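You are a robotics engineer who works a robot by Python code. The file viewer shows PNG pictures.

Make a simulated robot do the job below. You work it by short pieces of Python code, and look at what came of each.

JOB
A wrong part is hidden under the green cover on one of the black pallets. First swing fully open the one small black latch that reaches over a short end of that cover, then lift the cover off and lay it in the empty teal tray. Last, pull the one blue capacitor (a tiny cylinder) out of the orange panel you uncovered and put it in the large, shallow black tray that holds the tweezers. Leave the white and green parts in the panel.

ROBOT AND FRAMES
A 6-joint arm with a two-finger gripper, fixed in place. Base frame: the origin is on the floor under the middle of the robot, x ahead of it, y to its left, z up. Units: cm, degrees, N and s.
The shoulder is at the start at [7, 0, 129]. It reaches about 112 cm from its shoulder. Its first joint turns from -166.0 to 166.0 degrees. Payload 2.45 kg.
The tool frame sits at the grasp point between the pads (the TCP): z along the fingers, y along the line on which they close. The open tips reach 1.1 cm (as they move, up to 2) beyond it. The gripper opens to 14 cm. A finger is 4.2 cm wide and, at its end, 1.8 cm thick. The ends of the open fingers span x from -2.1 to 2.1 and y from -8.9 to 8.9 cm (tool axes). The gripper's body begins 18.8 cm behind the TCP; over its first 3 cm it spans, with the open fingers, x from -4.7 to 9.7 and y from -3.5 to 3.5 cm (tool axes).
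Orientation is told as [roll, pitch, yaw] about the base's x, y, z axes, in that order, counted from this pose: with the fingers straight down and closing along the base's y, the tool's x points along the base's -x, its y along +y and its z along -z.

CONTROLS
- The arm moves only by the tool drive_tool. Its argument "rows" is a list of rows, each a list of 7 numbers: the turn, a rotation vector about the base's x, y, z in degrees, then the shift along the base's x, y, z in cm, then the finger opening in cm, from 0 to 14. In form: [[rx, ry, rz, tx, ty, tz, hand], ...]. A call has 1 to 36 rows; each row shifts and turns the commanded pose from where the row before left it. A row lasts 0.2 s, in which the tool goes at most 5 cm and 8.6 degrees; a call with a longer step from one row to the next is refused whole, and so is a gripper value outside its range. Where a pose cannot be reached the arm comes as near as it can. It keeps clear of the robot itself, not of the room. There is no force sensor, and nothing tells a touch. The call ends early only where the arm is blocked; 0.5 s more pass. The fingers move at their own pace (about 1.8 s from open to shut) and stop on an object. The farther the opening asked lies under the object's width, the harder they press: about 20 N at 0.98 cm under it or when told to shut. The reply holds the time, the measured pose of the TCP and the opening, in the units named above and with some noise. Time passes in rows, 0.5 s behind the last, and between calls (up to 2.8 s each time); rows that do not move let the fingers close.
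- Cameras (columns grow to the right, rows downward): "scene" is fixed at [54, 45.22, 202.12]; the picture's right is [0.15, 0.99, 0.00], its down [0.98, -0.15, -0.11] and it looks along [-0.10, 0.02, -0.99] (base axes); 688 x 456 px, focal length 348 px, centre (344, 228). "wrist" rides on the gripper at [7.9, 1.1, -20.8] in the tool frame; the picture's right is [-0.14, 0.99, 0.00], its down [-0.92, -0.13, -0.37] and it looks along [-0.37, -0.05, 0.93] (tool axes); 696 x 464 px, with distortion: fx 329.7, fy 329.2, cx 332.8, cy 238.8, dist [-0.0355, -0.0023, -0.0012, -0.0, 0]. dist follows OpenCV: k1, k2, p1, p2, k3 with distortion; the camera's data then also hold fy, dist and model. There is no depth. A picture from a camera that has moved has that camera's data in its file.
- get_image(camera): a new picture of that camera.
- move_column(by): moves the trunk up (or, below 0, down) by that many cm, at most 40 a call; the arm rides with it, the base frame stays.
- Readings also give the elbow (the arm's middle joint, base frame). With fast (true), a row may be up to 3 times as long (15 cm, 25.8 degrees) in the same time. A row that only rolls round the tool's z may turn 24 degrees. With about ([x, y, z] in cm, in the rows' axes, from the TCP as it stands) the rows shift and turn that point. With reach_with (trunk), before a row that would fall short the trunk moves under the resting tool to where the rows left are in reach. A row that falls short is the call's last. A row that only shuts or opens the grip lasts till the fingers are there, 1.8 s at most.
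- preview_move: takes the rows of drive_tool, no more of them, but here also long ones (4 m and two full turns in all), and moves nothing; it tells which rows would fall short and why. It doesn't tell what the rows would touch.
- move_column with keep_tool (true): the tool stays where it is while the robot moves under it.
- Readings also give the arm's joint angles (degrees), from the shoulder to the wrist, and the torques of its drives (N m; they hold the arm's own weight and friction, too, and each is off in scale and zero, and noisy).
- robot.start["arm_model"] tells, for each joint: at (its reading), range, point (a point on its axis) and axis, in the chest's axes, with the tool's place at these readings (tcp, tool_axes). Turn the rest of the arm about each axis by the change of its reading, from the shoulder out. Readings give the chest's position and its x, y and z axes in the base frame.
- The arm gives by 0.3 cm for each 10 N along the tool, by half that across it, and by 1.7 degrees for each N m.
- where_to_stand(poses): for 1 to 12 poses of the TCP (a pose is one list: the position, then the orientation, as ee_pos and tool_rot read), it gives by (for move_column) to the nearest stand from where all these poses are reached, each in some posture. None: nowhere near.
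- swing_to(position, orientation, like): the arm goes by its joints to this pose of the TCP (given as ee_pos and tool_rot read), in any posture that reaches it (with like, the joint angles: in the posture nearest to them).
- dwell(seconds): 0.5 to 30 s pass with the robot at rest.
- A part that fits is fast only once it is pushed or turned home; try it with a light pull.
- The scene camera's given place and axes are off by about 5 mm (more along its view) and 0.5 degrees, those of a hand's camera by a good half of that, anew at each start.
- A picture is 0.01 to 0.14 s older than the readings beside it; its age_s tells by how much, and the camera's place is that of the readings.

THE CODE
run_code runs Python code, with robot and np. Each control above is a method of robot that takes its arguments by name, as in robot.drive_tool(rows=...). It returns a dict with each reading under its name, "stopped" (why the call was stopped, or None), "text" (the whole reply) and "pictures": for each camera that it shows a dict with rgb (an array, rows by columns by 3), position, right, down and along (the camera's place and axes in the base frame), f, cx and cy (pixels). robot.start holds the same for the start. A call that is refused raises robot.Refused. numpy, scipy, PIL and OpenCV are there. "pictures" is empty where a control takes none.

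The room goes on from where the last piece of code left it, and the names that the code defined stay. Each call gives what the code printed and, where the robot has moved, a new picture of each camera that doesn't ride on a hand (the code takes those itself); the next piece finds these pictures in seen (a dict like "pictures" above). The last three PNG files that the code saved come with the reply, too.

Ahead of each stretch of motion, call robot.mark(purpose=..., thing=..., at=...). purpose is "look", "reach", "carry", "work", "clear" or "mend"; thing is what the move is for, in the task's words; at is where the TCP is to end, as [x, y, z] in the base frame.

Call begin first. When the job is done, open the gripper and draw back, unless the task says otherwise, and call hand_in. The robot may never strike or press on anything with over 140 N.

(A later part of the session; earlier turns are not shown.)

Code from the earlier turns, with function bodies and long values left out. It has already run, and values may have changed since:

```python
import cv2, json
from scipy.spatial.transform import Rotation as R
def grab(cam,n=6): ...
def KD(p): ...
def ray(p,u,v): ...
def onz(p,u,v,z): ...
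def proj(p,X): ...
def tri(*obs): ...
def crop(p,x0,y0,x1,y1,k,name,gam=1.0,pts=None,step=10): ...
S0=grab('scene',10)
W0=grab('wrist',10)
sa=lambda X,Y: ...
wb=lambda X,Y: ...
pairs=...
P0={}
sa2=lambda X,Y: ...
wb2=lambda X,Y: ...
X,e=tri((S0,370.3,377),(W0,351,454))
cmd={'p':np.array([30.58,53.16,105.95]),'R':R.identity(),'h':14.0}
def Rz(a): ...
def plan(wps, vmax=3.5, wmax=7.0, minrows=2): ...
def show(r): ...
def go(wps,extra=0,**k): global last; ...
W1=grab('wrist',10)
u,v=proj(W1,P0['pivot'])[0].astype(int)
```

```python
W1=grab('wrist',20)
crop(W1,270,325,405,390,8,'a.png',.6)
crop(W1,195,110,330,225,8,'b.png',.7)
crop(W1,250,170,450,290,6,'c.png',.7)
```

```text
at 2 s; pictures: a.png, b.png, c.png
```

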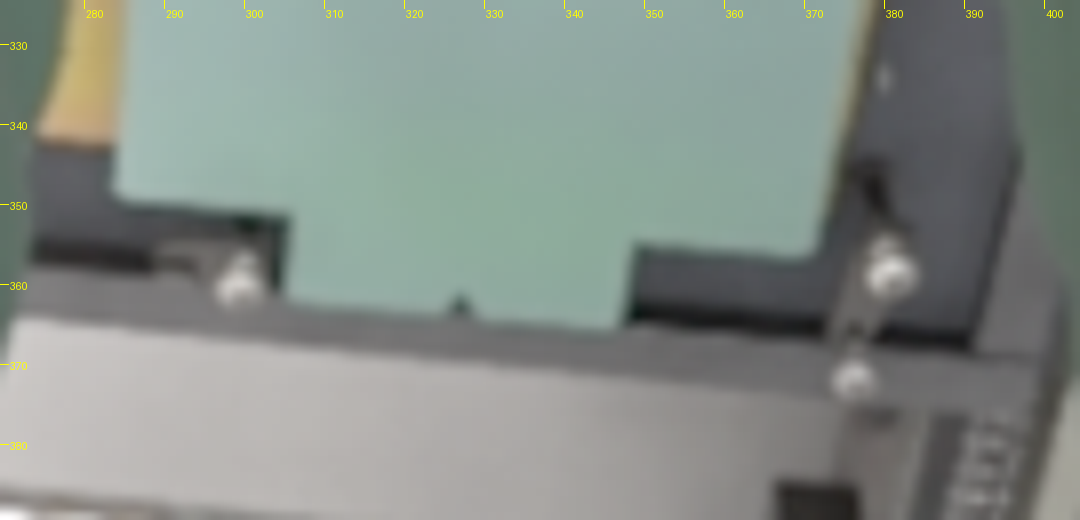

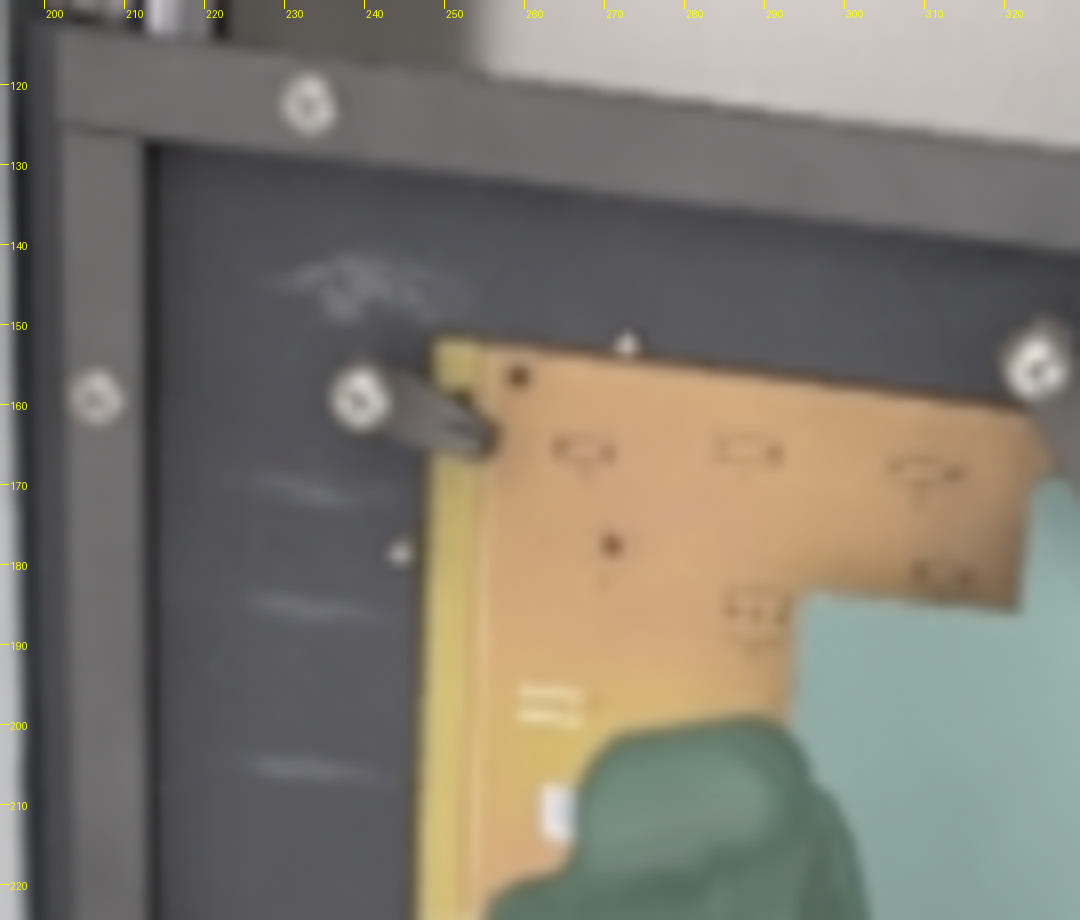

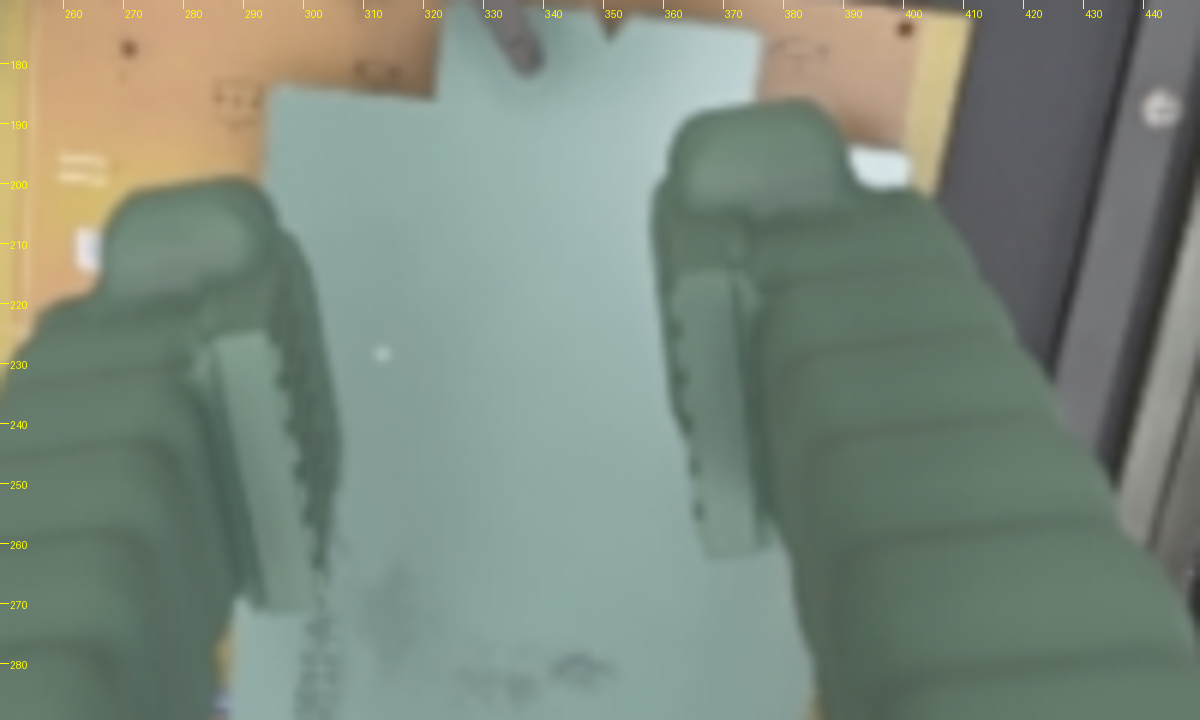

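```python
S1=grab('scene',20)
crop(S1,425,0,535,65,10,'a.png',.6)
def blob(p,u,v,r=4,sign=1):
    g=p['rgb'].astype(float).mean(2)*sign
    for it in range(5):
        x0=int(round(u));y0=int(round(v)); Y,X=np.mgrid[y0-r-1:y0+r+2,x0-r-1:x0+r+2]; a=g[Y,X]; d=np.hypot(X-u,Y-v)
        bg=np.median(a[(d>r-.5)&(d<r+1)]); m=a[d<=r].max(); wv=np.clip((a-bg)/(m-bg),.2,.6)-.2; wv*=d<=r
        u=(wv*X).sum()/wv.sum();v=(wv*Y).sum()/wv.sum()
    return u,v
o1={'pivot':(324,155.7),'scrA':(233,122.5),'scrB':(206.5,159),'scrC':(427,147.5),'scrD':(443,187.5),'scrF':(376,372),'l1':(239.5,159),'l5':(381,358.5),'dot':(313.2,228.4)}
obs={}
for k,(u,v) in o1.items():
    a=blob(W1,u,v,5 if k!='dot' else 3); b=blob(W0,*wb(*pairs[k][1])[1:],4 if k!='dot' else 3); c=blob(S0,*sa(*pairs[k][0])[1:],2)
    obs[k]=[(W1,*a),(W0,*b),(S0,*c)]
    print(k,np.round([a,b,c],1).tolist(),tri(*obs[k][:2]),tri(obs[k][0],obs[k][2]))
man={'ltip':((337.2,178.6),(307.6,155.3)),'cv0':((294.5,183.2),(280.2,143.8)),'cv1':((322.2,186.2),(296,154.8)),'cv4':((376.7,174.7),(332,166.3)),'cv5':((348.8,354.8),(253.5,276.3)),'cv6':((347.8,365.5),(249.3,282.7)),'cv7':((371.3,356.7),(268,284.3)),'notch':((351.1,176.5),(316.6,159)),'h1':((259.2,156.4),(266.8,114.8)),'h2':((271,177.5),(266.8,131.8)),'h3':((400.3,174.1),(346.3,174.7))}
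for k,(a,b) in man.items():
    obs[k]=[(W1,*a),(W0,*b)]; print(k,tri(*obs[k]))
print('l6',tri((W1,299,360),sa(310,735)))
```

```text
pivot [[324.0, 155.5], [307.5, 137.3], [346.0, 186.7]] (array([26.71, 49.43, 69.47]), [0.02, 0.02]) (array([26.01, 50.19, 77.4 ]), [0.08, 0.08])
scrA [[233.1, 122.6], [263.1, 85.1], [329.3, 168.6]] (array([18.26, 44.92, 75.63]), [0.1, 0.1]) (array([18.16, 45.08, 76.23]), [0.12, 0.12])
scrB [[206.8, 159.2], [233.0, 96.7], [317.2, 172.7]] (array([19.12, 40.19, 75.29]), [0.09, 0.09]) (array([19.  , 40.44, 76.  ]), [0.14, 0.14])
scrC [[426.4, 147.7], [368.4, 167.4], [371.1, 196.1]] (array([31.58, 58.42, 77.24]), [0.11, 0.11]) (array([31.05, 58.33, 79.  ]), [0.1, 0.1])
scrD [[442.7, 187.7], [366.2, 196.5], [370.7, 211.3]] (array([36.16, 57.71, 76.56]), [0.11, 0.11]) (array([36.11, 57.75, 76.56]), [0.06, 0.06])
scrF [[376.1, 371.8], [265.5, 297.9], [323.7, 262.7]] (array([52.61, 37.96, 75.71]), [0.06, 0.06]) (array([52.08, 38.21, 76.32]), [0.09, 0.09])
l1 [[239.6, 159.3], [254.2, 109.2], [323.1, 183.8]] (array([21.21, 42.73, 74.77]), [0.08, 0.08]) (array([21.28, 41.5 , 69.6 ]), [0.56, 0.56])
l5 [[380.5, 358.3], [274.1, 287.3], [328.8, 254.1]] (array([49.85, 40.35, 77.2 ]), [0.05, 0.05]) (array([49.37, 40.54, 77.78]), [0.1, 0.1])
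dot [[313.2, 228.5], [276.6, 178.2], [333.0, 203.0]] (array([31.78, 44.05, 75.02]), [0.02, 0.02]) (array([31.23, 44.61, 77.22]), [0.07, 0.07])
ltip (array([29.06, 49.47, 74.34]), [0.09, 0.09])
cv0 (array([26.82, 45.23, 72.78]), [0.02, 0.02])
cv1 (array([28.84, 47.56, 73.51]), [0.07, 0.07])
cv4 (array([30.75, 53.09, 77.13]), [0.11, 0.11])
cv5 (array([48.03, 36.81, 75.72]), [0.07, 0.07])
cv6 (array([48.73, 36.09, 76.58]), [0.06, 0.06])
cv7 (array([49.61, 39.19, 76.33]), [0.08, 0.08])
notch (array([29.72, 50.82, 74.89]), [0.1, 0.1])
h1 (array([22.21, 44.05, 72.79]), [0.09, 0.09])
h2 (array([24.74, 43.39, 72.2 ]), [0.04, 0.04])
h3 (array([32.55, 55.06, 75.68]), [0.1, 0.1])
l6 (array([43.5 , 32.36, 77.65]), [0.09, 0.09])
at 2 s; pictures: a.png
```

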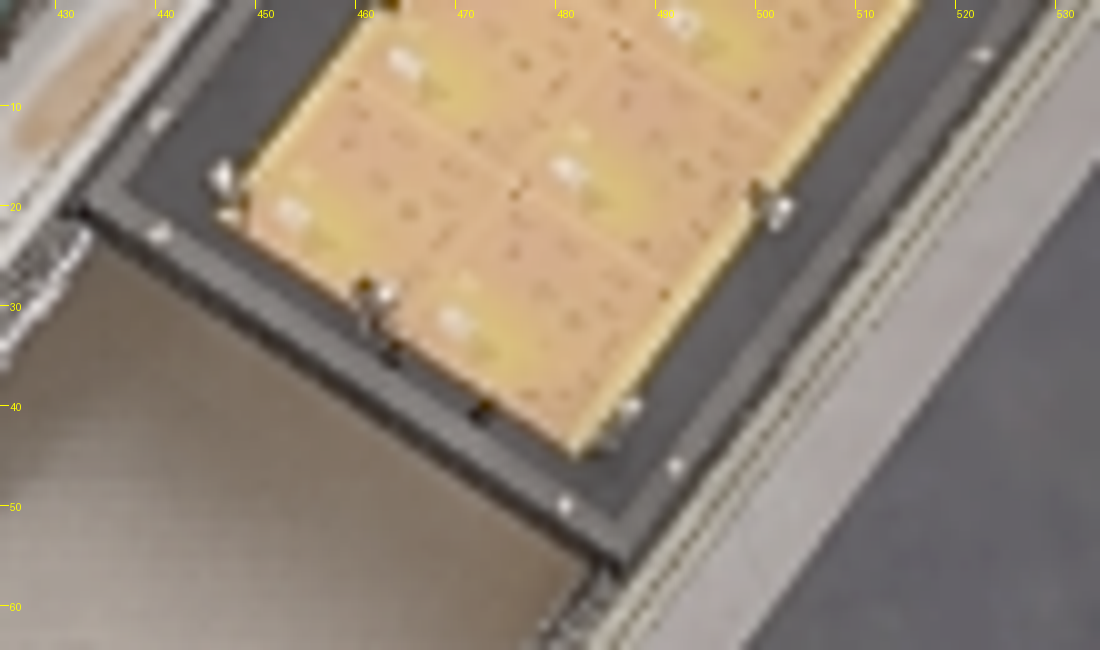

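```python
crop(W0,170,200,260,300,10,'a.png',.7)
crop(W0,415,170,505,270,10,'b.png',.7)
crop(W1,255,190,325,285,11,'c.png',.7)
Wt={'position':np.array([7.9,1.1,-20.8]),'f':329.7,'fy':329.2,'cx':332.8,'cy':238.8,'dist':W0['dist']}
T0=np.diag([-1,1,-1.])
Rt=Rz(-29.95).as_matrix()@T0
for k in ['right','down','along']: Wt[k]=Rt.T@W1[k]; print(k,Wt[k])
print(Rt.T@(W1['position']-np.array(last['ee_pos'])), W1['position'])
def ony(p,u,v,y):
    o,d=ray(p,u,v); return o+d*(y-o[1])/d[1]
```

```text
right [-0.14  0.99  0.  ]
down [-0.92 -0.13 -0.37]
along [-0.37 -0.05  0.93]
[  7.88   1.28 -20.91] [ 23.25  53.58 109.84]
at 2 s; pictures: a.png, b.png, c.png
```

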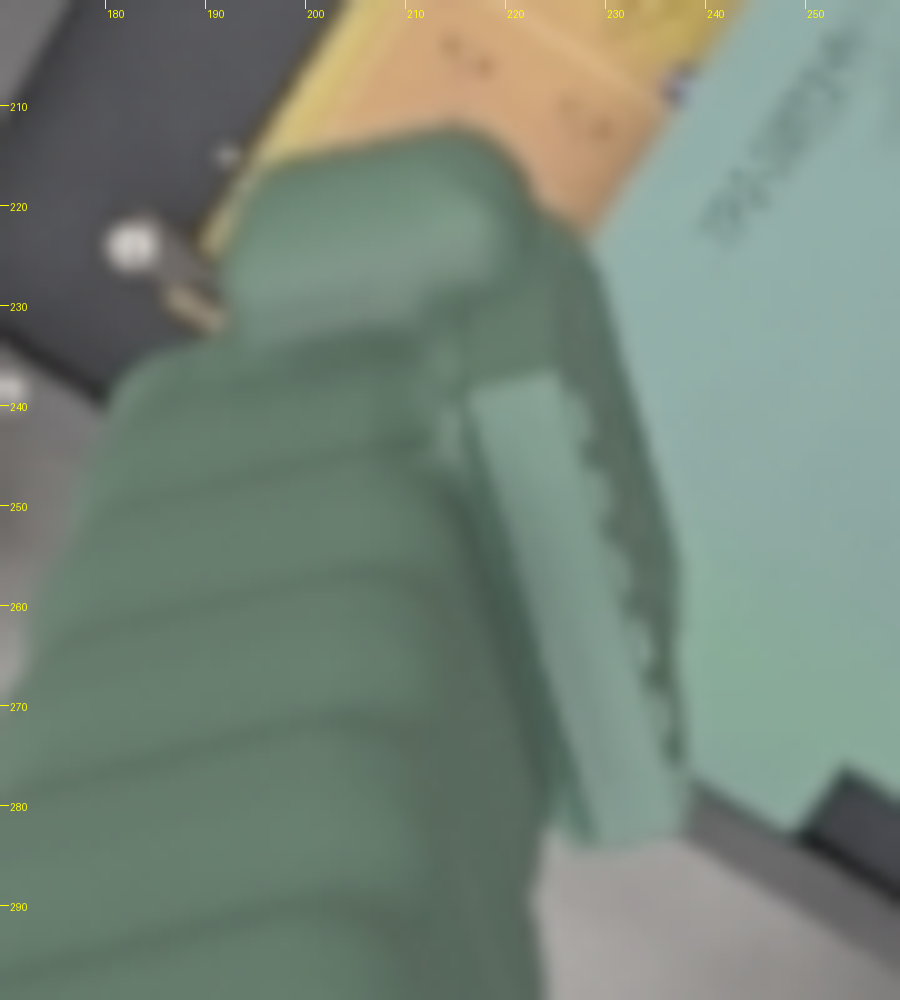

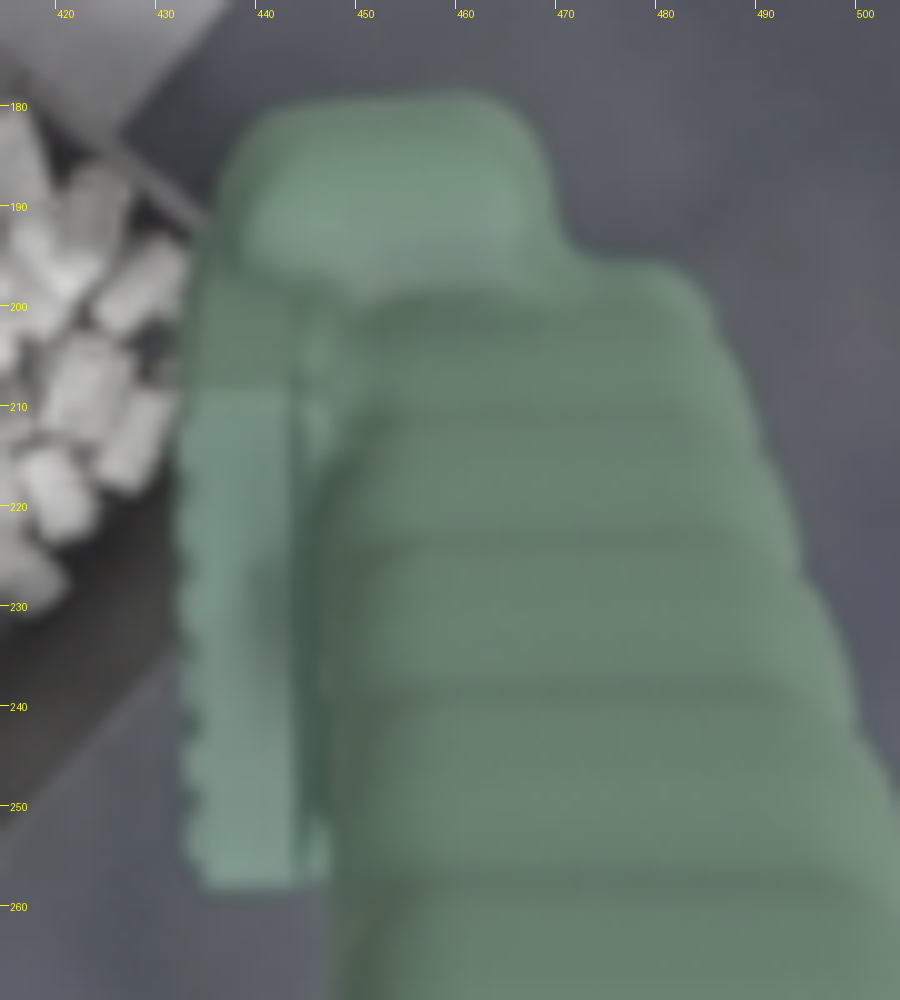

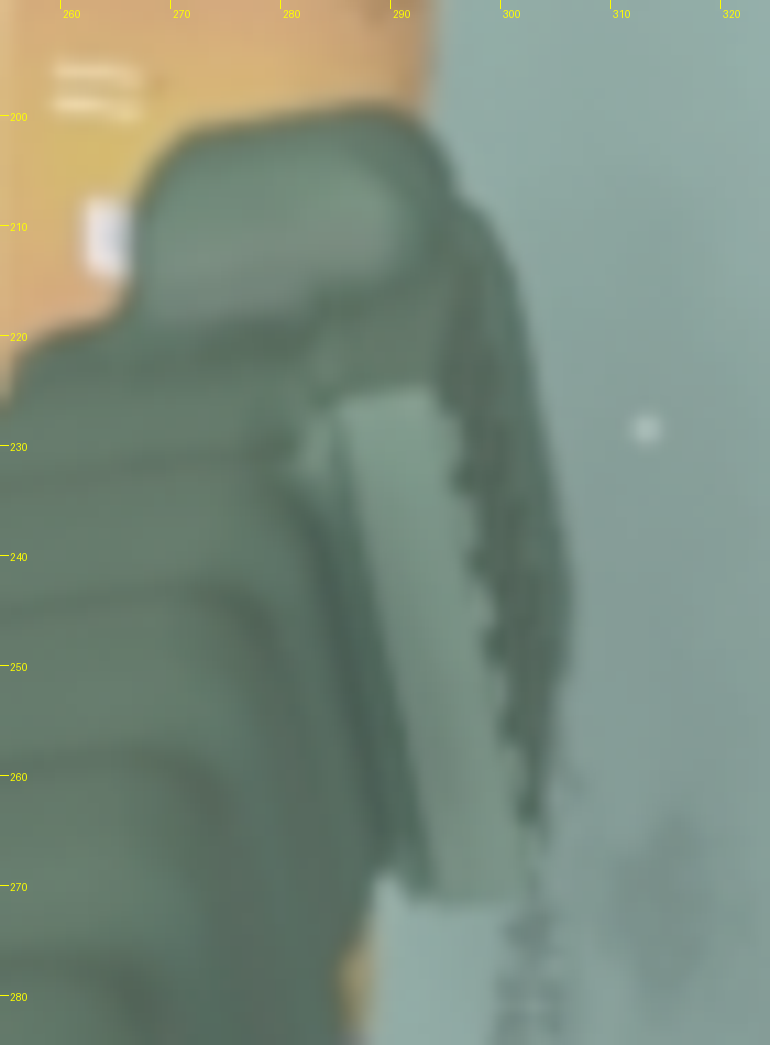

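```python
def pairsolve(a,b,wd):
    o,d1=ray(Wt,*a);o,d2=ray(Wt,*b)
    # same z, y difference wd
    t=wd/(d2[1]/d2[2]-d1[1]/d1[2]); return o+d1/d1[2]*t,o+d2/d2[2]*t
print('14 top +x',pairsolve((225.5,236.5),(432,208.5),14)); print('14 top -x',pairsolve((238.5,283),(433.5,258),14))
print('14 low +x',pairsolve((224,221),(433.5,193),14))
print('4 top +x',pairsolve((294.5,224.3),(361.5,214.5),3.96)); print('4 top -x',pairsolve((303,271.3),(365.8,262.5),3.96))
for uv in [(224,221),(228,225),(230,230),(237.5,256),(238,275),(220,214.5),(215,212)]: print(uv,ony(Wt,*uv,-7))
for uv in [(296.5,207.5),(300,211),(302,217),(306.5,243),(304,265),(293,201)]: print(uv,ony(Wt,*uv,-1.98))
print(Rt.T@(np.mean([robot.get_image(camera='wrist')['pictures']['wrist']['position'] for i in range(5)],0)-cmd['p']))
print(robot.get_image(camera='wrist')['text'])
```

```text
14 top +x (array([ 0.85, -7.31,  0.07]), array([0.93, 6.69, 0.07]))
14 top -x (array([-2.79, -7.3 ,  0.06]), array([-2.7 ,  6.7 ,  0.06]))
14 low +x (array([ 1.93, -7.16,  0.16]), array([1.94, 6.84, 0.16]))
4 top +x (array([ 1.92, -2.03, -2.5 ]), array([ 1.98,  1.93, -2.5 ]))
4 top -x (array([-1.27, -2.09, -2.37]), array([-1.2 ,  1.87, -2.37]))
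(224, 221) [ 2.04 -7.   -0.24]
(228, 225) [ 1.58 -7.    0.26]
(230, 230) [ 1.17 -7.    0.38]
(237.5, 256) [-0.85 -7.    0.47]
(238, 275) [-1.93 -7.   -0.38]
(220, 214.5) [ 2.61 -7.   -0.6 ]
(215, 212) [ 2.99 -7.   -1.27]
(296.5, 207.5) [ 2.49 -1.98 -0.94]
(300, 211) [ 1.88 -1.98  0.28]
(302, 217) [ 1.32 -1.98  0.7 ]
(306.5, 243) [-0.58 -1.98  0.59]
(304, 265) [-0.92 -1.98 -2.21]
(293, 201) [ 3.15 -1.98 -1.81]
[  7.95   1.28 -20.84]
taken
at 2 s; pictures: none, as the robot has not moved
```

```python
def sharp(p,sig=1.0,it=15):
    a=(p['rgb']/255.)**2.2+1e-4; e=a.copy(); G=lambda x:cv2.GaussianBlur(x,(0,0),sig)
    for i in range(it): e=e*G(a/G(e))
    q=dict(p); q['rgb']=(np.clip(e,0,1)**(1/2.2)*255).astype(np.uint8); return q
W1=grab('wrist',40)
W1s=sharp(W1,1.0,25)
crop(W1s,280,338,395,382,10,'a.png',.6)
crop(W1s,305,140,360,195,18,'b.png',.7)
crop(sharp(W0,1.0,20),200,95,340,250,7,'c.png',.7)
```

```text
at 2 s; pictures: a.png, b.png, c.png
```

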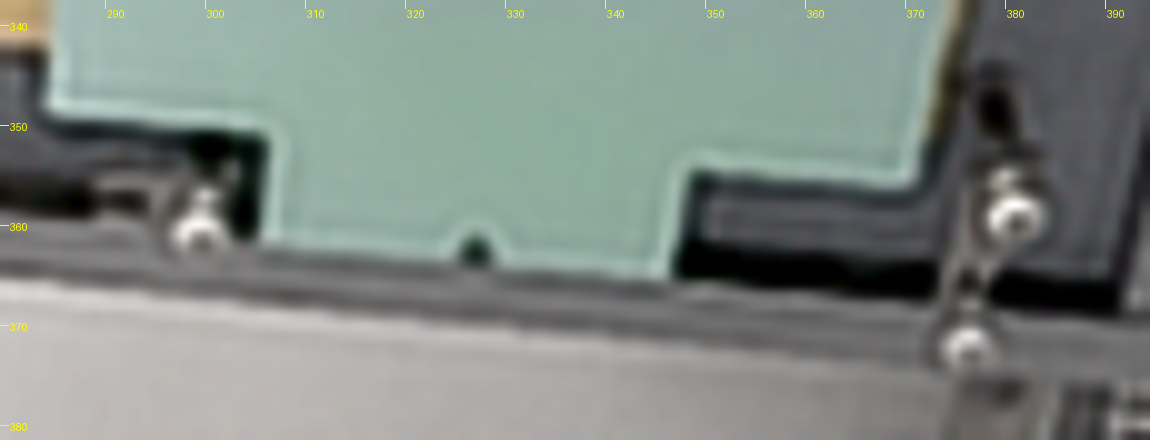

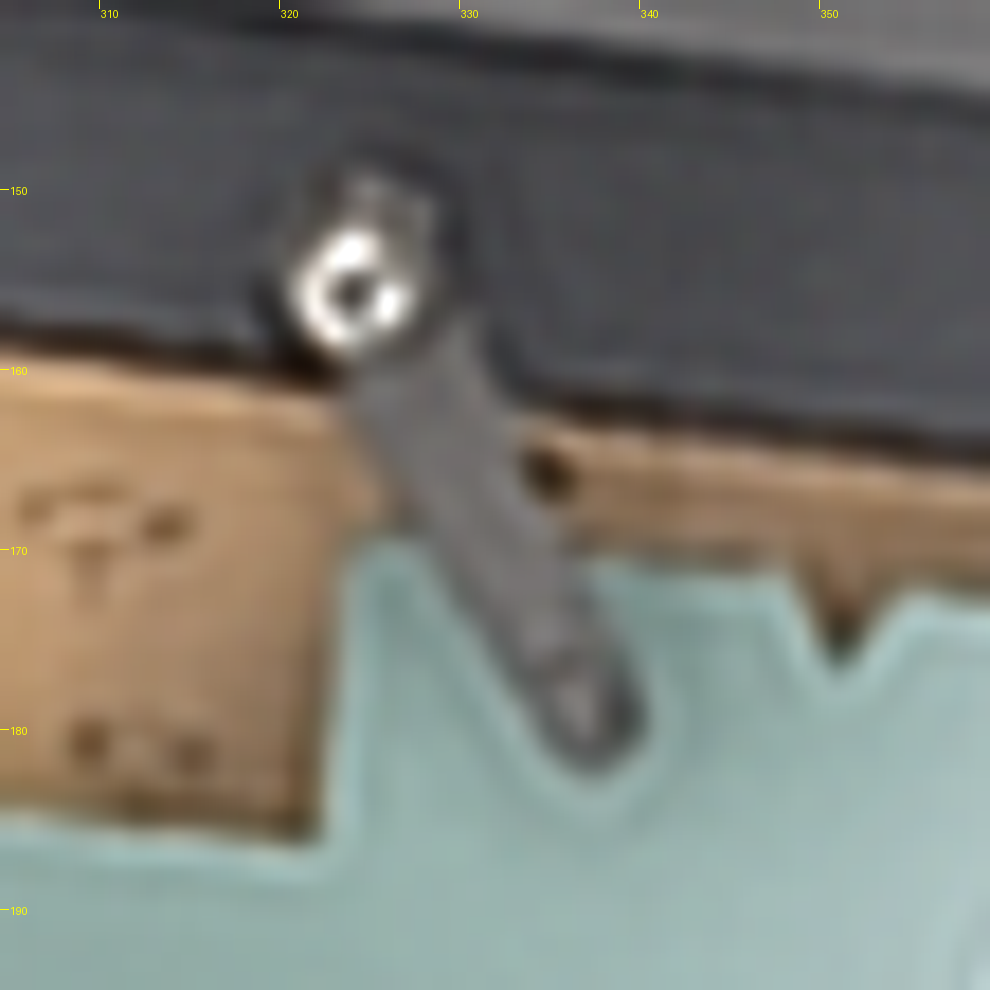

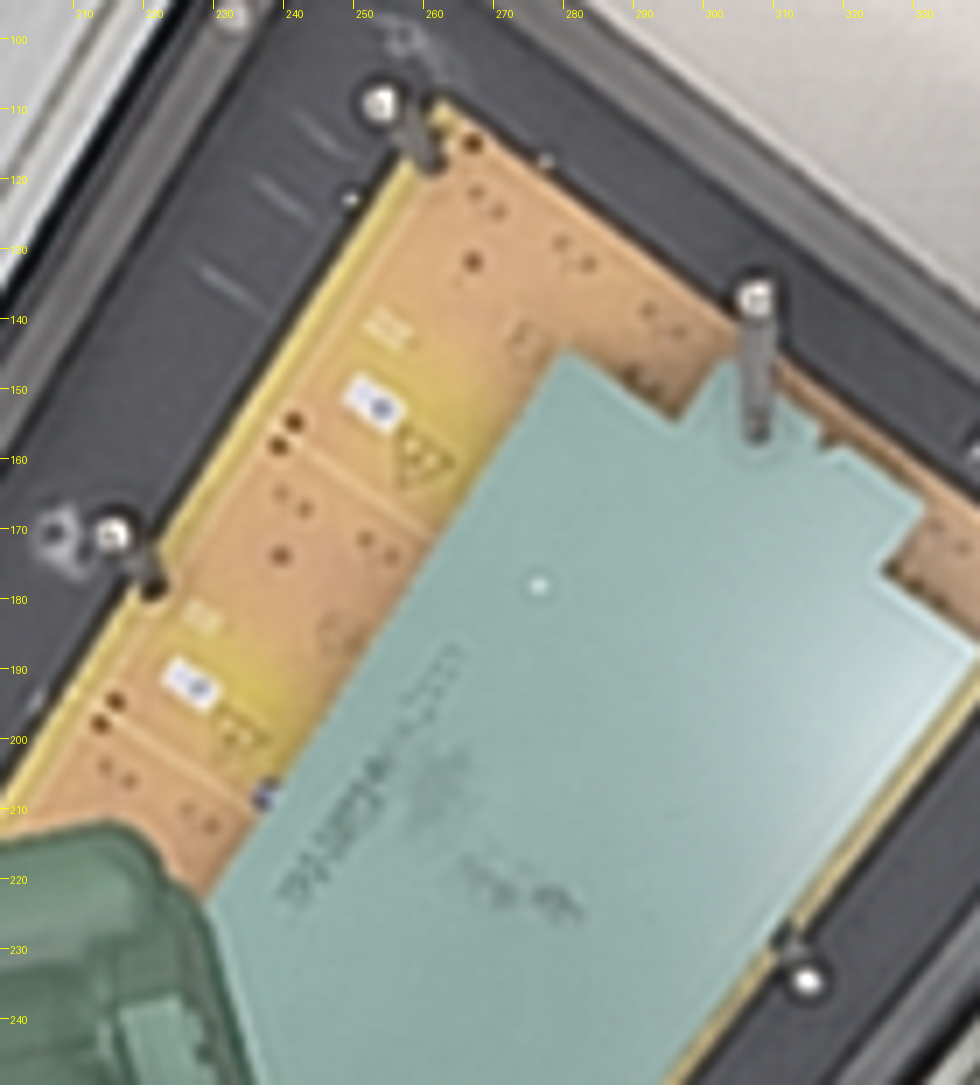

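```python
def onpad(uv,w,s=-1,tilt=None):
    t=np.tan(np.radians(15*w/14 if tilt is None else tilt)); o,d=ray(Wt,*uv)
    # s*y = w/2 + z*t
    k=(w/2+o[2]*t-s*o[1])/(s*d[1]-d[2]*t); return o+k*d
for tl in (13,15):
  for uv in [(225.5,236.5),(238.5,283),(224,221),(228,225),(230,230),(237.5,256),(238,275)]: print(tl,uv,onpad(uv,14,-1,tl))
for uv in [(294.5,224.3),(303,271.3),(296.5,207.5),(300,211),(302,217),(306.5,243),(304,265)]: print(uv,onpad(uv,3.96))
for z in (77.2,77.6,78): print(z,'piv',onz(W1,324,155.6,z+1.1),onz(W1,325,153.5,z+.3),'knob',onz(W1,336.8,178.8,z+.5),'cap',onz(W0,236.5,208.3,z-1),onz(W1,286.5,286.5,z-1))
```

```text
13 (225.5, 236.5) [ 1.43 -6.63 -1.62]
13 (238.5, 283) [-1.94 -6.63 -1.6 ]
13 (224, 221) [ 2.14 -6.87 -0.58]
13 (228, 225) [ 1.46 -7.15  0.66]
13 (230, 230) [ 0.99 -7.22  0.96]
13 (237.5, 256) [-1.15 -7.28  1.19]
13 (238, 275) [-1.68 -6.79 -0.91]
15 (225.5, 236.5) [ 1.58 -6.45 -2.07]
15 (238.5, 283) [-1.71 -6.45 -2.05]
15 (224, 221) [ 2.19 -6.8  -0.74]
15 (228, 225) [ 1.4  -7.23  0.87]
15 (230, 230) [ 0.89 -7.34  1.27]
15 (237.5, 256) [-1.31 -7.42  1.58]
15 (238, 275) [-1.55 -6.68 -1.18]
(294.5, 224.3) [ 2.73 -1.61 -4.98]
(303, 271.3) [ 0.17 -1.59 -5.27]
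(296.5, 207.5) [ 2.72 -1.85 -1.79]
(300, 211) [ 1.8  -2.02  0.57]
(302, 217) [ 1.09 -2.09  1.45]
(306.5, 243) [-0.83 -2.07  1.23]
(304, 265) [-0.07 -1.68 -4.01]
77.2 piv [25.97 50.34 78.3 ] [25.94 50.46 77.5 ] knob [28.54 49.89 77.7 ] cap [35.41 36.97 76.2 ] [35.2  37.38 76.2 ]
77.6 piv [25.94 50.39 78.7 ] [25.91 50.5  77.9 ] knob [28.47 49.93 78.1 ] cap [35.31 37.11 76.6 ] [35.05 37.57 76.6 ]
78 piv [25.9  50.43 79.1 ] [25.88 50.54 78.3 ] knob [28.41 49.98 78.5 ] cap [35.21 37.24 77.  ] [34.91 37.76 77.  ]
at 2 s; pictures: none, as the robot has not moved
```

```python
piv=np.array([25.92,50.48])
def arc(th,rc,tan,z):
    a=np.radians(th); return np.array([piv[0]+rc*np.cos(a)-tan*np.sin(a),piv[1]+rc*np.sin(a)+tan*np.cos(a),z])
tg=arc(-12,2.9,.3,81.8)
robot.mark(purpose='reach',thing='small black latch',at=[float(tg[0]),float(tg[1]),79.7])
go([(tg,Rz(-6),2.4)],vmax=2.5)
W2=grab('wrist',25);S2=grab('scene',10)
print(W2['position'])
crop(W2,150,80,550,400,3,'a.png',.8,step=20)
crop(sharp(W2,1,12),280,140,390,270,8,'b.png',.7)
```

```text
t 3.3 pos [28.89, 50.1, 81.76] rot [0.0, 0.2, -6.1] grip 2.35 stop None
  cmd [28.82 50.17 81.8 ] [ 0.  0. -6.] q [-66.4, 57.2, 0.0, 101.7, 0.1, 21.2, 72.5] tau [-0.42, -31.42, -1.08, -5.5, 0.04, 0.11, 0.06]
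[ 21.16  52.07 102.48]
at 3 s; pictures: scene, a.png, b.png
```

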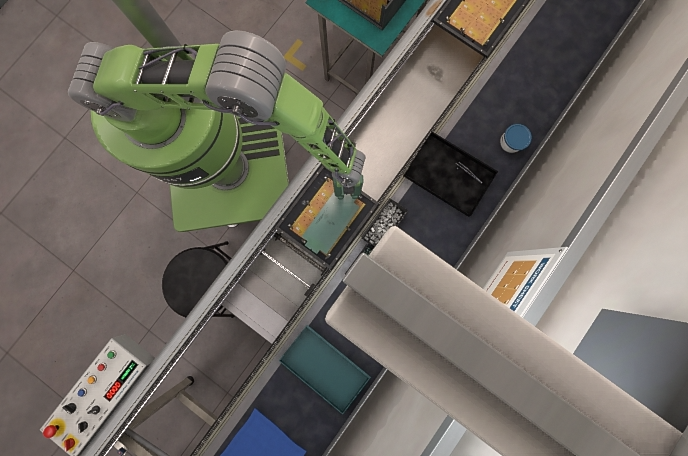

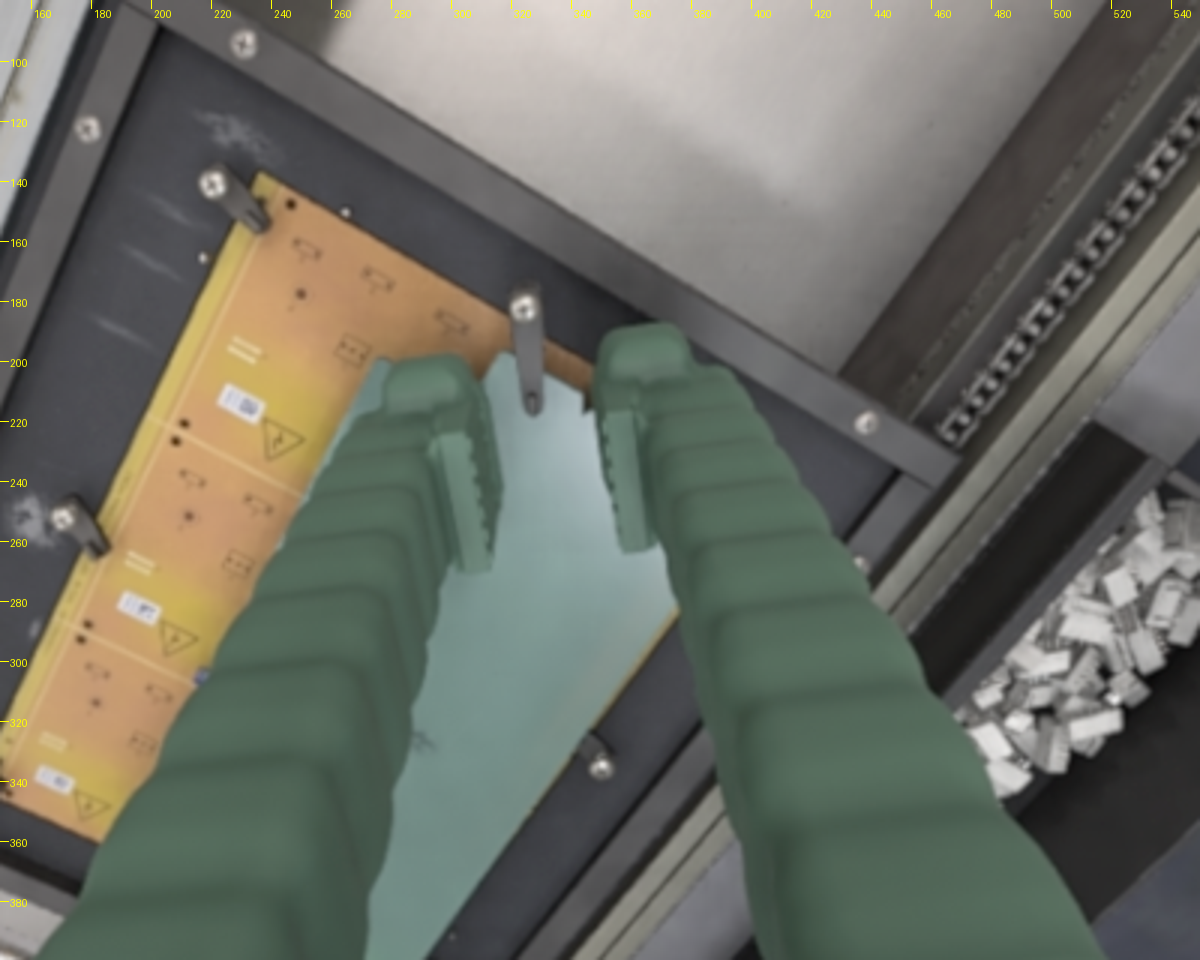

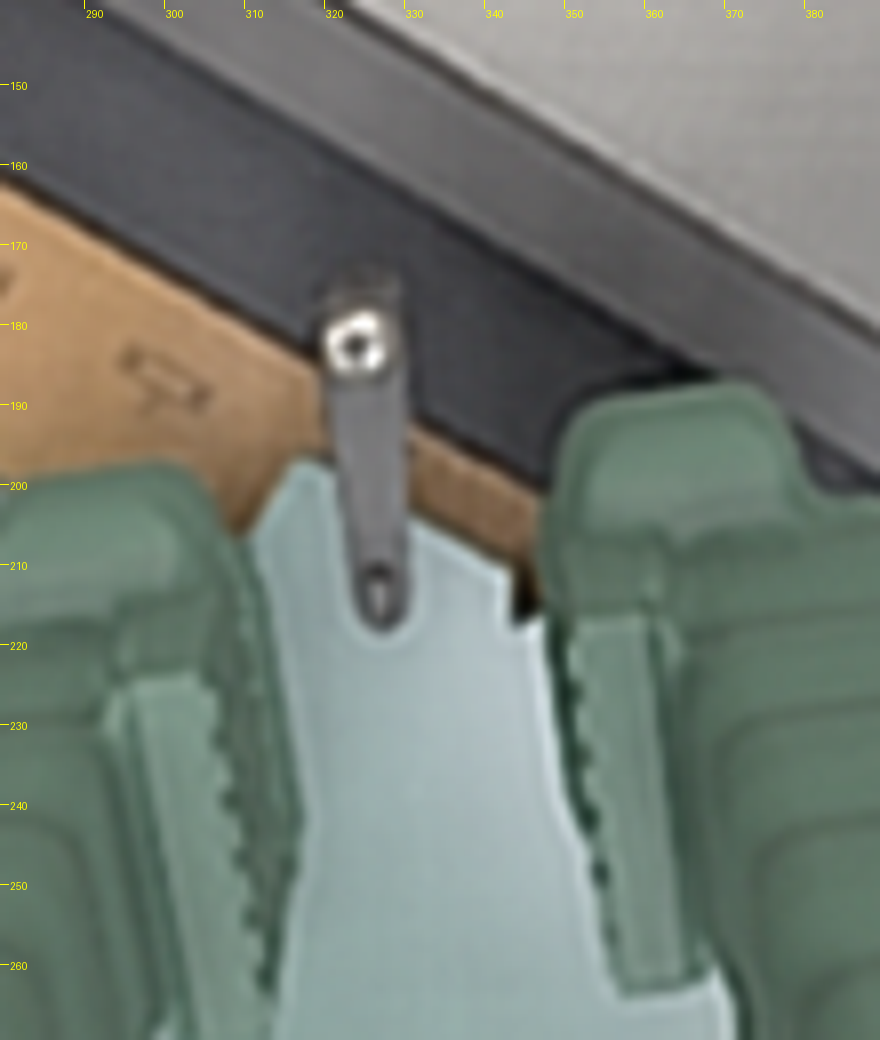

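```python
from scipy.optimize import least_squares
views={'W0':W0,'W1':W1,'W2':W2,'S':S0}
yaws={'W0':0,'W1':-30,'W2':-6}
F={
'pivot':{'W0':(307.5,137.3,4,1),'W1':(324,155.6,5,1),'W2':(324,182.4,6,1),'S':(345.8,186.3,0,1)},
'scrA':{'W0':(263.1,85.1,4,1),'W1':(233.1,122.6,5,1),'W2':(231,94,6,1),'S':(329.2,168.7,0,1)},
'scrB':{'W0':(233,96.7,4,1),'W1':(206.8,159.2,5,1),'W2':(178.7,122.5,6,1),'S':(317.2,172.7,0,1)},
'scrC':{'W0':(368.6,167.3,0,1),'W1':(426.4,147.7,5,1),'W2':(438.5,220.5,6,1),'S':(370.9,198.8,0,1)},
'scrD':{'W0':(366.2,196.5,4,1),'W1':(442.7,187.7,5,1),'S':(370.7,211.2,0,1)},
'scrF':{'W0':(265.5,297.9,4,1),'W1':(376.1,371.8,5,1),'S':(323.7,262.7,0,1)},
'scrE':{'W0':(290,289.8,4,1),'S':(336.1,258.1,0,1)},
'scrG':{'W0':(166,210.5,4,1),'S':(282.6,218.3,0,1)},
'l1':{'W0':(254.2,109.2,4,1),'W1':(239.6,159.3,5,1),'W2':(220.3,141,6,1)},
'l2':{'W0':(215.8,170.6,4,1),'W2':(170.7,252.3,6,1),'S':(307.3,201,0,1)},
'l4':{'W0':(314.8,234.5,4,1),'W2':(350,335,6,1),'S':(348.5,228.8,0,1)},
'l5':{'W0':(274.1,287.3,4,1),'W1':(380.8,358.7,0,1),'S':(328.8,254.1,0,1)},
'h1':{'W0':(266.8,114.8,2.5,-1),'W1':(259.2,156.4,3,-1),'W2':(246.3,147.5,3,-1)},
'h2':{'W0':(266.8,131.8,2.5,-1),'W1':(271,177.5,3,-1),'W2':(249.7,177.5,3,-1)},
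'h3':{'W0':(346.3,174.7,2.5,-1),'W1':(400.3,174.1,3,-1)},
'h4':{'W0':(241.3,154.7,2,-1),'W2':(211,220.5,3,-1)},
'h5':{'W0':(239.5,173.7,2.5,-1),'W2':(212.5,251.5,3,-1)},
'h6':{'W0':(215.8,194.5,2,-1),'W2':(178.7,287.5,2.5,-1)},
'pin1':{'W0':(277.4,117.6,2,1),'W1':(272.8,152.4,2.5,1),'W2':(264.7,150.2,3,1)},
'pin2':{'W0':(249.6,122.8,2,1),'W1':(244.4,178.4,2.5,1),'W2':(217,165.3,3,1)},
'dot':{'W0':(276.6,178.2,3,1),'W1':(313.2,228.5,3,1),'S':(333.05,202.95,0,1)},
'notch':{'W0':(316.4,159.2,0,1),'W1':(351.1,177,0,1),'W2':(343.5,218.5,0,1)},
'knob':{'W0':(307.6,154.8,0,1),'W1':(336.7,178.8,0,1),'W2':(326.9,214.3,0,1)},
'cv4':{'W0':(332,166.3,0,1),'W1':(376.7,174.7,0,1),'S':(355.8,197.8,0,1)},
'cv5':{'W0':(253.5,276.3,0,1),'W1':(348.8,354.8,0,1),'S':(318.9,249.9,0,1)},
'cv7':{'W0':(268,284.3,0,1),'W1':(371.3,356.7,0,1),'S':(325.4,254.5,0,1)},
'cv1':{'W0':(296,154.8,0,1),'W1':(322.2,186.2,0,1),'S':(341.6,193.2,0,1)},
'smudge':{'W0':(278.7,223.5,4,-1),'W1':(346,281,6,-1),'W2':(290,327,6,-1),'S':(332.8,222.9,0,1)},
}
def refine(F):
    O={}
    for k,d in F.items():
        O[k]={}
        for v,t in d.items():
            O[k][v]=(np.array(blob(views[v],*t)),.25) if t[2]>0 else (np.array(t[:2],float),.35)
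            if k=='smudge': O[k][v]=(O[k][v][0],.8)
    return O
O=refine(F)
def corr(p,c,scene=False):
    # c: rotation (deg, camera axes) and shift (cm, camera axes)
    M=np.stack([p['right'],p['down'],p['along']],1); U,_,Vt=np.linalg.svd(M); M=U@Vt
    q=dict(p); q['position']=p['position']+M@c[3:6]; M=M@R.from_rotvec(np.radians(c[:3])).as_matrix()
    q['right'],q['down'],q['along']=M.T; return q
groups=[['scrA','scrB','scrC','scrD','scrE','scrF','scrG'],['h1','h2','h3','h4','h5','h6'],['dot','notch','cv4','cv5','cv7','cv1','smudge'],['l1','l2','l4'],['pivot','l5']]
def BA(O,groups,extra=None,verbose=True):
    ks=list(O); X0=np.array([tri(*[(views[v],*O[k][v][0]) for v in O[k]])[0] for k in ks])
    def res(x):
        V={v:corr(p,x[6:12] if v[0]=='S' else x[:6]) for v,p in views.items()}; X=x[12:].reshape(-1,3); r=[]
        for v in V:
            idx=[i for i,k in enumerate(ks) if v in O[k]]
            if not idx: continue
            pr=proj(V[v],X[idx]); r+=[((pr[j]-O[ks[i]][v][0])/O[ks[i]][v][1]) for j,i in enumerate(idx)]
        r+=[x[:3]/.2,x[3:6]/.2,x[6:9]/.35,x[9:12]/.5]
        for g in groups:
            z=X[[ks.index(k) for k in g],2]; r.append((z-z.mean())/.03)
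        if extra: r.append(extra(dict(zip(ks,X))))
        return np.concatenate(r)
    s=least_squares(res,np.r_[np.zeros(12),X0.ravel()],loss='soft_l1'); C=np.linalg.inv(s.jac.T@s.jac); sd=np.sqrt(np.diag(C))
    X=dict(zip(ks,s.x[12:].reshape(-1,3)))
    if verbose:
        print('rms',np.sqrt(np.mean(s.fun**2)),'wrist',s.x[:6],sd[:6],'scene',s.x[6:12])
        for i,k in enumerate(ks): print(k,X[k],sd[12+3*i:15+3*i])
    return s.x[:6],s.x[6:12],X
cw,cs,X=BA(O,groups)
```

```text
Traceback (most recent call last):
  File "code13", line 43, in <module>
    O=refine(F)
  File "code13", line 40, in refine
    O[k][v]=(np.array(blob(views[v],*t)),.25) if t[2]>0 else (np.array(t[:2],float),.35)
                      ~~~~^^^^^^^^^^^^^
  File "code7", line 7, in blob
    x0=int(round(u));y0=int(round(v)); Y,X=np.mgrid[y0-r-1:y0+r+2,x0-r-1:x0+r+2]; a=g[Y,X]; d=np.hypot(X-u,Y-v)
                                                                                    ~^^^^^
IndexError: arrays used as indices must be of integer (or boolean) type
at 3 s; pictures: none, as the robot has not moved
```

```python
def blob(p,u,v,r=4,sign=1):
    g=p['rgb'].astype(float).mean(2)*sign; n=int(np.ceil(r))
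    for it in range(5):
        x0=int(round(u));y0=int(round(v)); Y,X=np.mgrid[y0-n-1:y0+n+2,x0-n-1:x0+n+2]; a=g[Y,X]; d=np.hypot(X-u,Y-v)
        bg=np.median(a[(d>r-.5)&(d<r+1)]); m=a[d<=r].max(); wv=np.clip((a-bg)/(m-bg),.2,.6)-.2; wv*=d<=r
        u=(wv*X).sum()/wv.sum();v=(wv*Y).sum()/wv.sum()
    return u,v
O=refine(F)
def corr(p,c):
    M=np.stack([p['right'],p['down'],p['along']],1); U,_,Vt=np.linalg.svd(M); M=U@Vt
    q=dict(p); q['position']=p['position']+M@c[3:6]; M=M@R.from_rotvec(np.radians(c[:3])).as_matrix()
    q['right'],q['down'],q['along']=M.T; return q
groups=[['scrA','scrB','scrC','scrD','scrE','scrF','scrG'],['h1','h2','h3','h4','h5','h6'],['dot','notch','cv4','cv5','cv7','cv1','smudge'],['l1','l2','l4'],['pivot','l5']]
def BA(O,groups,extra=None,verbose=True):
    ks=list(O); X0=np.array([tri(*[(views[v],*O[k][v][0]) for v in O[k]])[0] for k in ks])
    def res(x):
        V={v:corr(p,x[6:12] if v[0]=='S' else x[:6]) for v,p in views.items()}; X=x[12:].reshape(-1,3); r=[]
        for v in V:
            idx=[i for i,k in enumerate(ks) if v in O[k]]
            if not idx: continue
            pr=proj(V[v],X[idx]); r+=[((pr[j]-O[ks[i]][v][0])/O[ks[i]][v][1]) for j,i in enumerate(idx)]
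        r+=[x[:3]/.2,x[3:6]/.2,x[6:9]/.35,x[9:12]/.5]
        for g in groups:
            z=X[[ks.index(k) for k in g],2]; r.append((z-z.mean())/.03)
        if extra: r.append(extra(dict(zip(ks,X))))
        return np.concatenate(r)
    s=least_squares(res,np.r_[np.zeros(12),X0.ravel()],loss='soft_l1',max_nfev=60); C=np.linalg.inv(s.jac.T@s.jac); sd=np.sqrt(np.diag(C))
    X=dict(zip(ks,s.x[12:].reshape(-1,3)))
    if verbose:
        print('rms',np.sqrt(np.mean(s.fun**2)),'wrist',s.x[:6],sd[:6],'scene',s.x[6:12])
        for i,k in enumerate(ks): print(k,X[k],sd[12+3*i:15+3*i])
    return s.x[:6],s.x[6:12],X
cw,cs,X=BA(O,groups)
```

```text
rms 1.9835929534097723 wrist [-0.03  0.04  0.01  0.28  0.21  0.04] [0.04 0.08 0.16 0.04 0.09 0.19] scene [-0.16  0.08  0.04  0.12  0.18  0.11]
pivot [26.38 50.38 77.69] [0.03 0.03 0.27]
scrA [18.63 45.24 76.19] [0.04 0.04 0.24]
scrB [19.52 40.69 76.19] [0.04 0.05 0.24]
scrC [32.13 58.75 76.19] [0.05 0.05 0.24]
scrD [36.62 57.95 76.19] [0.05 0.05 0.24]
scrF [52.62 38.32 76.2 ] [0.1  0.1  0.24]
scrE [51.56 43.   76.19] [0.09 0.1  0.24]
scrG [34.5  25.82 76.19] [0.09 0.09 0.24]
l1 [21.59 43.3  76.21] [0.04 0.04 0.23]
l2 [29.39 35.52 76.2 ] [0.06 0.06 0.23]
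l4 [41.84 48.91 76.21] [0.07 0.06 0.23]
l5 [49.9  40.69 77.7 ] [0.11 0.1  0.27]
h1 [22.59 44.86 75.4 ] [0.04 0.04 0.24]
h2 [24.95 44.33 75.39] [0.03 0.04 0.24]
h3 [32.94 55.31 75.39] [0.09 0.07 0.24]
h4 [27.7  39.78 75.39] [0.05 0.05 0.24]
h5 [30.5  38.8  75.39] [0.06 0.06 0.24]
h6 [33.24 34.26 75.39] [0.07 0.08 0.24]
pin1 [23.36 45.52 72.34] [0.05 0.12 0.64]
pin2 [23.34 42.08 75.47] [0.04 0.11 0.37]
dot [31.74 44.64 76.76] [0.05 0.05 0.26]
notch [29.81 51.1  76.76] [0.05 0.04 0.26]
knob [28.86 49.97 77.82] [0.09 0.05 0.39]
cv4 [31.16 53.28 76.76] [0.05 0.05 0.26]
cv5 [47.76 37.41 76.75] [0.1  0.1  0.26]
cv7 [49.7  39.51 76.76] [0.12 0.11 0.26]
cv1 [28.73 48.24 76.76] [0.04 0.05 0.26]
smudge [38.86 43.47 76.76] [0.12 0.13 0.26]
at 3 s; pictures: none, as the robot has not moved
```

```python
def resid(O,X,cw,cs):
    for k in O:
        print(k,{v:np.round(proj(corr(views[v],cs if v[0]=='S' else cw),X[k])[0]-O[k][v][0],1).tolist() for v in O[k]})
resid(O,X,cw,cs)
A=np.array([np.r_[p['position'],p['along']*57.3] for p in [robot.get_image(camera='wrist')['pictures']['wrist'] for i in range(15)]]);print(A.mean(0),A.std(0))
```

```text
pivot {'W0': [0.0, -0.2], 'W1': [-0.1, 0.1], 'W2': [0.0, 0.1], 'S': [0.3, -0.3]}
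scrA {'W0': [0.1, -0.2], 'W1': [0.2, 0.0], 'W2': [-0.1, 0.1], 'S': [-0.0, -0.1]}
scrB {'W0': [0.1, -0.1], 'W1': [0.2, 0.0], 'W2': [-0.2, 0.0], 'S': [0.1, -0.0]}
scrC {'W0': [0.1, 0.1], 'W1': [-0.2, 0.1], 'W2': [0.1, -0.0], 'S': [0.1, 0.1]}
scrD {'W0': [0.3, 0.1], 'W1': [-0.2, -0.0], 'S': [0.0, 0.0]}
scrF {'W0': [0.1, 0.0], 'W1': [-0.0, -0.0], 'S': [-0.1, 0.1]}
scrE {'W0': [-0.0, 0.0], 'S': [0.0, -0.2]}
scrG {'W0': [0.0, -0.0], 'S': [-0.0, 0.1]}
l1 {'W0': [0.0, -0.1], 'W1': [0.1, 0.1], 'W2': [-0.0, -0.1]}
l2 {'W0': [-0.0, -0.2], 'W2': [0.0, 0.1], 'S': [-0.2, -0.2]}
l4 {'W0': [-0.2, 0.0], 'W2': [0.1, -0.0], 'S': [-0.2, 0.1]}
l5 {'W0': [-0.0, 0.2], 'W1': [-0.1, -0.4], 'S': [0.1, 0.1]}
h1 {'W0': [-2.2, 2.7], 'W1': [0.3, -0.1], 'W2': [-0.1, -0.1]}
h2 {'W0': [-0.0, -0.1], 'W1': [0.0, 0.0], 'W2': [0.0, 0.0]}
h3 {'W0': [-1.7, 3.2], 'W1': [0.1, -0.5]}
h4 {'W0': [-0.0, -0.1], 'W2': [0.0, 0.0]}
h5 {'W0': [0.0, -0.2], 'W2': [-0.0, 0.1]}
h6 {'W0': [-0.1, -0.0], 'W2': [0.0, 0.0]}
pin1 {'W0': [-0.1, -3.6], 'W1': [1.8, -0.0], 'W2': [-0.1, 0.1]}
pin2 {'W0': [0.1, -0.2], 'W1': [0.1, 0.2], 'W2': [-0.1, -0.1]}
dot {'W0': [-0.0, 0.0], 'W1': [0.0, -0.1], 'S': [-0.4, 0.2]}
notch {'W0': [0.1, 0.4], 'W1': [-0.1, 0.3], 'W2': [0.1, -0.5]}
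knob {'W0': [-0.1, 0.3], 'W1': [-0.3, -0.0], 'W2': [0.2, -0.0]}
cv4 {'W0': [0.2, 0.3], 'W1': [-0.3, -0.1], 'S': [0.1, 0.4]}
cv5 {'W0': [0.2, -0.1], 'W1': [-0.1, 0.4], 'S': [0.2, -0.2]}
cv7 {'W0': [0.1, 0.3], 'W1': [-0.1, 0.0], 'S': [0.3, -0.3]}
cv1 {'W0': [0.3, 0.2], 'W1': [-0.2, -0.1], 'S': [-0.4, 0.5]}
smudge {'W0': [-0.5, -0.5], 'W1': [-1.3, -0.5], 'W2': [5.6, 4.5], 'S': [-0.5, -0.0]}
[ 21.16  52.07 102.48  20.54  -5.19 -53.24] [0. 0. 0. 0. 0. 0.]
at 3 s; pictures: none, as the robot has not moved
```

```python
for k in ('h1','h3','pin1'): O[k]['W0']=(np.array(F[k]['W0'][:2],float),.35)
del O['smudge']; groups[2].remove('smudge')
def BA(O,groups,extra=None,verbose=True):
    ks=list(O); X0=np.array([tri(*[(views[v],*O[k][v][0]) for v in O[k]])[0] for k in ks])
    wv=[v for v in views if v[0]!='S']; n0=12+6*len(wv)
    def cams(x): return {v:corr(p,x[6:12] if v[0]=='S' else x[:6]+x[12+6*wv.index(v):18+6*wv.index(v)]) for v,p in views.items()}
    def res(x):
        V=cams(x); X=x[n0:].reshape(-1,3); r=[]
        for v in V:
            idx=[i for i,k in enumerate(ks) if v in O[k]]
            if not idx: continue
            pr=proj(V[v],X[idx]); r+=[((pr[j]-O[ks[i]][v][0])/O[ks[i]][v][1]/.7) for j,i in enumerate(idx)]
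        r+=[x[:3]/.2,x[3:6]/.2,x[6:9]/.35,x[9:12]/.5,(x[12:n0].reshape(-1,6)/np.array([.07,.07,.07,.04,.04,.04])).ravel()]
        for g in groups:
            z=X[[ks.index(k) for k in g],2]; r.append((z-z.mean())/.03)
        if extra: r.append(extra(dict(zip(ks,X))))
        return np.concatenate(r)
    s=least_squares(res,np.r_[np.zeros(n0),X0.ravel()],loss='soft_l1',max_nfev=60); C=np.linalg.inv(s.jac.T@s.jac); sd=np.sqrt(np.diag(C))
    X=dict(zip(ks,s.x[n0:].reshape(-1,3)))
    if verbose:
        print('rms',np.sqrt(np.mean(s.fun**2)),'wrist',s.x[:6],sd[:6],'scene',s.x[6:12]); print(s.x[12:n0].reshape(-1,6))
        for i,k in enumerate(ks): print(k,X[k],sd[n0+3*i:n0+3+3*i])
    return s.x[:6],s.x[6:12],X,cams(s.x)
cw,cs,X,V=BA(O,groups)
```

```text
rms 0.9247135072815136 wrist [-0.12  0.06  0.01  0.16  0.13  0.01] [0.13 0.14 0.17 0.15 0.16 0.19] scene [-0.13  0.04  0.06  0.12  0.16  0.21]
[[ 0.03  0.    0.05  0.   -0.01 -0.02]
 [-0.04 -0.01  0.01 -0.01 -0.    0.08]
 [-0.    0.01 -0.08  0.01  0.01 -0.02]]
pivot [26.31 50.3  77.72] [0.14 0.15 0.26]
scrA [18.58 45.17 76.24] [0.14 0.15 0.25]
scrB [19.47 40.62 76.24] [0.15 0.16 0.25]
scrC [32.05 58.66 76.25] [0.14 0.16 0.25]
scrD [36.53 57.85 76.24] [0.15 0.16 0.25]
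scrF [52.53 38.24 76.25] [0.18 0.18 0.25]
scrE [51.49 42.92 76.24] [0.17 0.18 0.25]
scrG [34.42 25.77 76.25] [0.17 0.18 0.25]
l1 [21.54 43.24 76.3 ] [0.14 0.16 0.25]
l2 [29.33 35.48 76.29] [0.15 0.17 0.25]
l4 [41.76 48.85 76.3 ] [0.15 0.16 0.25]
l5 [49.81 40.61 77.74] [0.18 0.17 0.26]
h1 [22.54 44.78 75.49] [0.14 0.15 0.26]
h2 [24.89 44.28 75.49] [0.14 0.15 0.26]
h3 [32.88 55.17 75.49] [0.14 0.15 0.26]
h4 [27.64 39.73 75.49] [0.15 0.16 0.26]
h5 [30.43 38.75 75.49] [0.15 0.16 0.26]
h6 [33.17 34.22 75.5 ] [0.16 0.17 0.26]
pin1 [23.12 46.11 75.37] [0.14 0.19 0.58]
pin2 [23.28 42.04 75.63] [0.14 0.17 0.33]
dot [31.66 44.58 76.84] [0.15 0.16 0.27]
notch [29.73 51.02 76.84] [0.14 0.15 0.27]
knob [28.78 49.89 77.87] [0.15 0.15 0.34]
cv4 [31.08 53.2  76.84] [0.15 0.15 0.27]
cv5 [47.67 37.33 76.83] [0.18 0.18 0.27]
cv7 [49.59 39.44 76.83] [0.19 0.18 0.27]
cv1 [28.65 48.16 76.84] [0.14 0.15 0.27]
at 3 s; pictures: none, as the robot has not moved
```

```python
piv=np.array([26.28,50.31]); zl=79.15
go([(arc(-9.5,2.95,.55,zl),Rz(-4),2.4)],vmax=1.5)
W3=grab('wrist',15)
crop(sharp(W3,1,10),280,160,390,280,8,'b.png',.7)
print(tri((corr(W3,cw),*blob(W3,*proj(corr(W3,cw),X['pivot'])[0],6)),(V['W1'],*O['pivot']['W1'][0])))
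```

```text
t 4.4 pos [29.29, 50.24, 79.48] rot [0.0, 0.0, -4.1] grip 2.35 stop None
  cmd [29.28 50.37 79.15] [ 0.  0. -4.] q [-66.1, 60.3, 0.0, 99.5, 0.0, 20.2, 70.1] tau [-0.06, -27.27, -0.89, -4.18, -0.37, -0.01, 0.08]
(array([26.38, 50.19, 77.  ]), [0.03, 0.03])
at 4 s; pictures: scene, b.png
```

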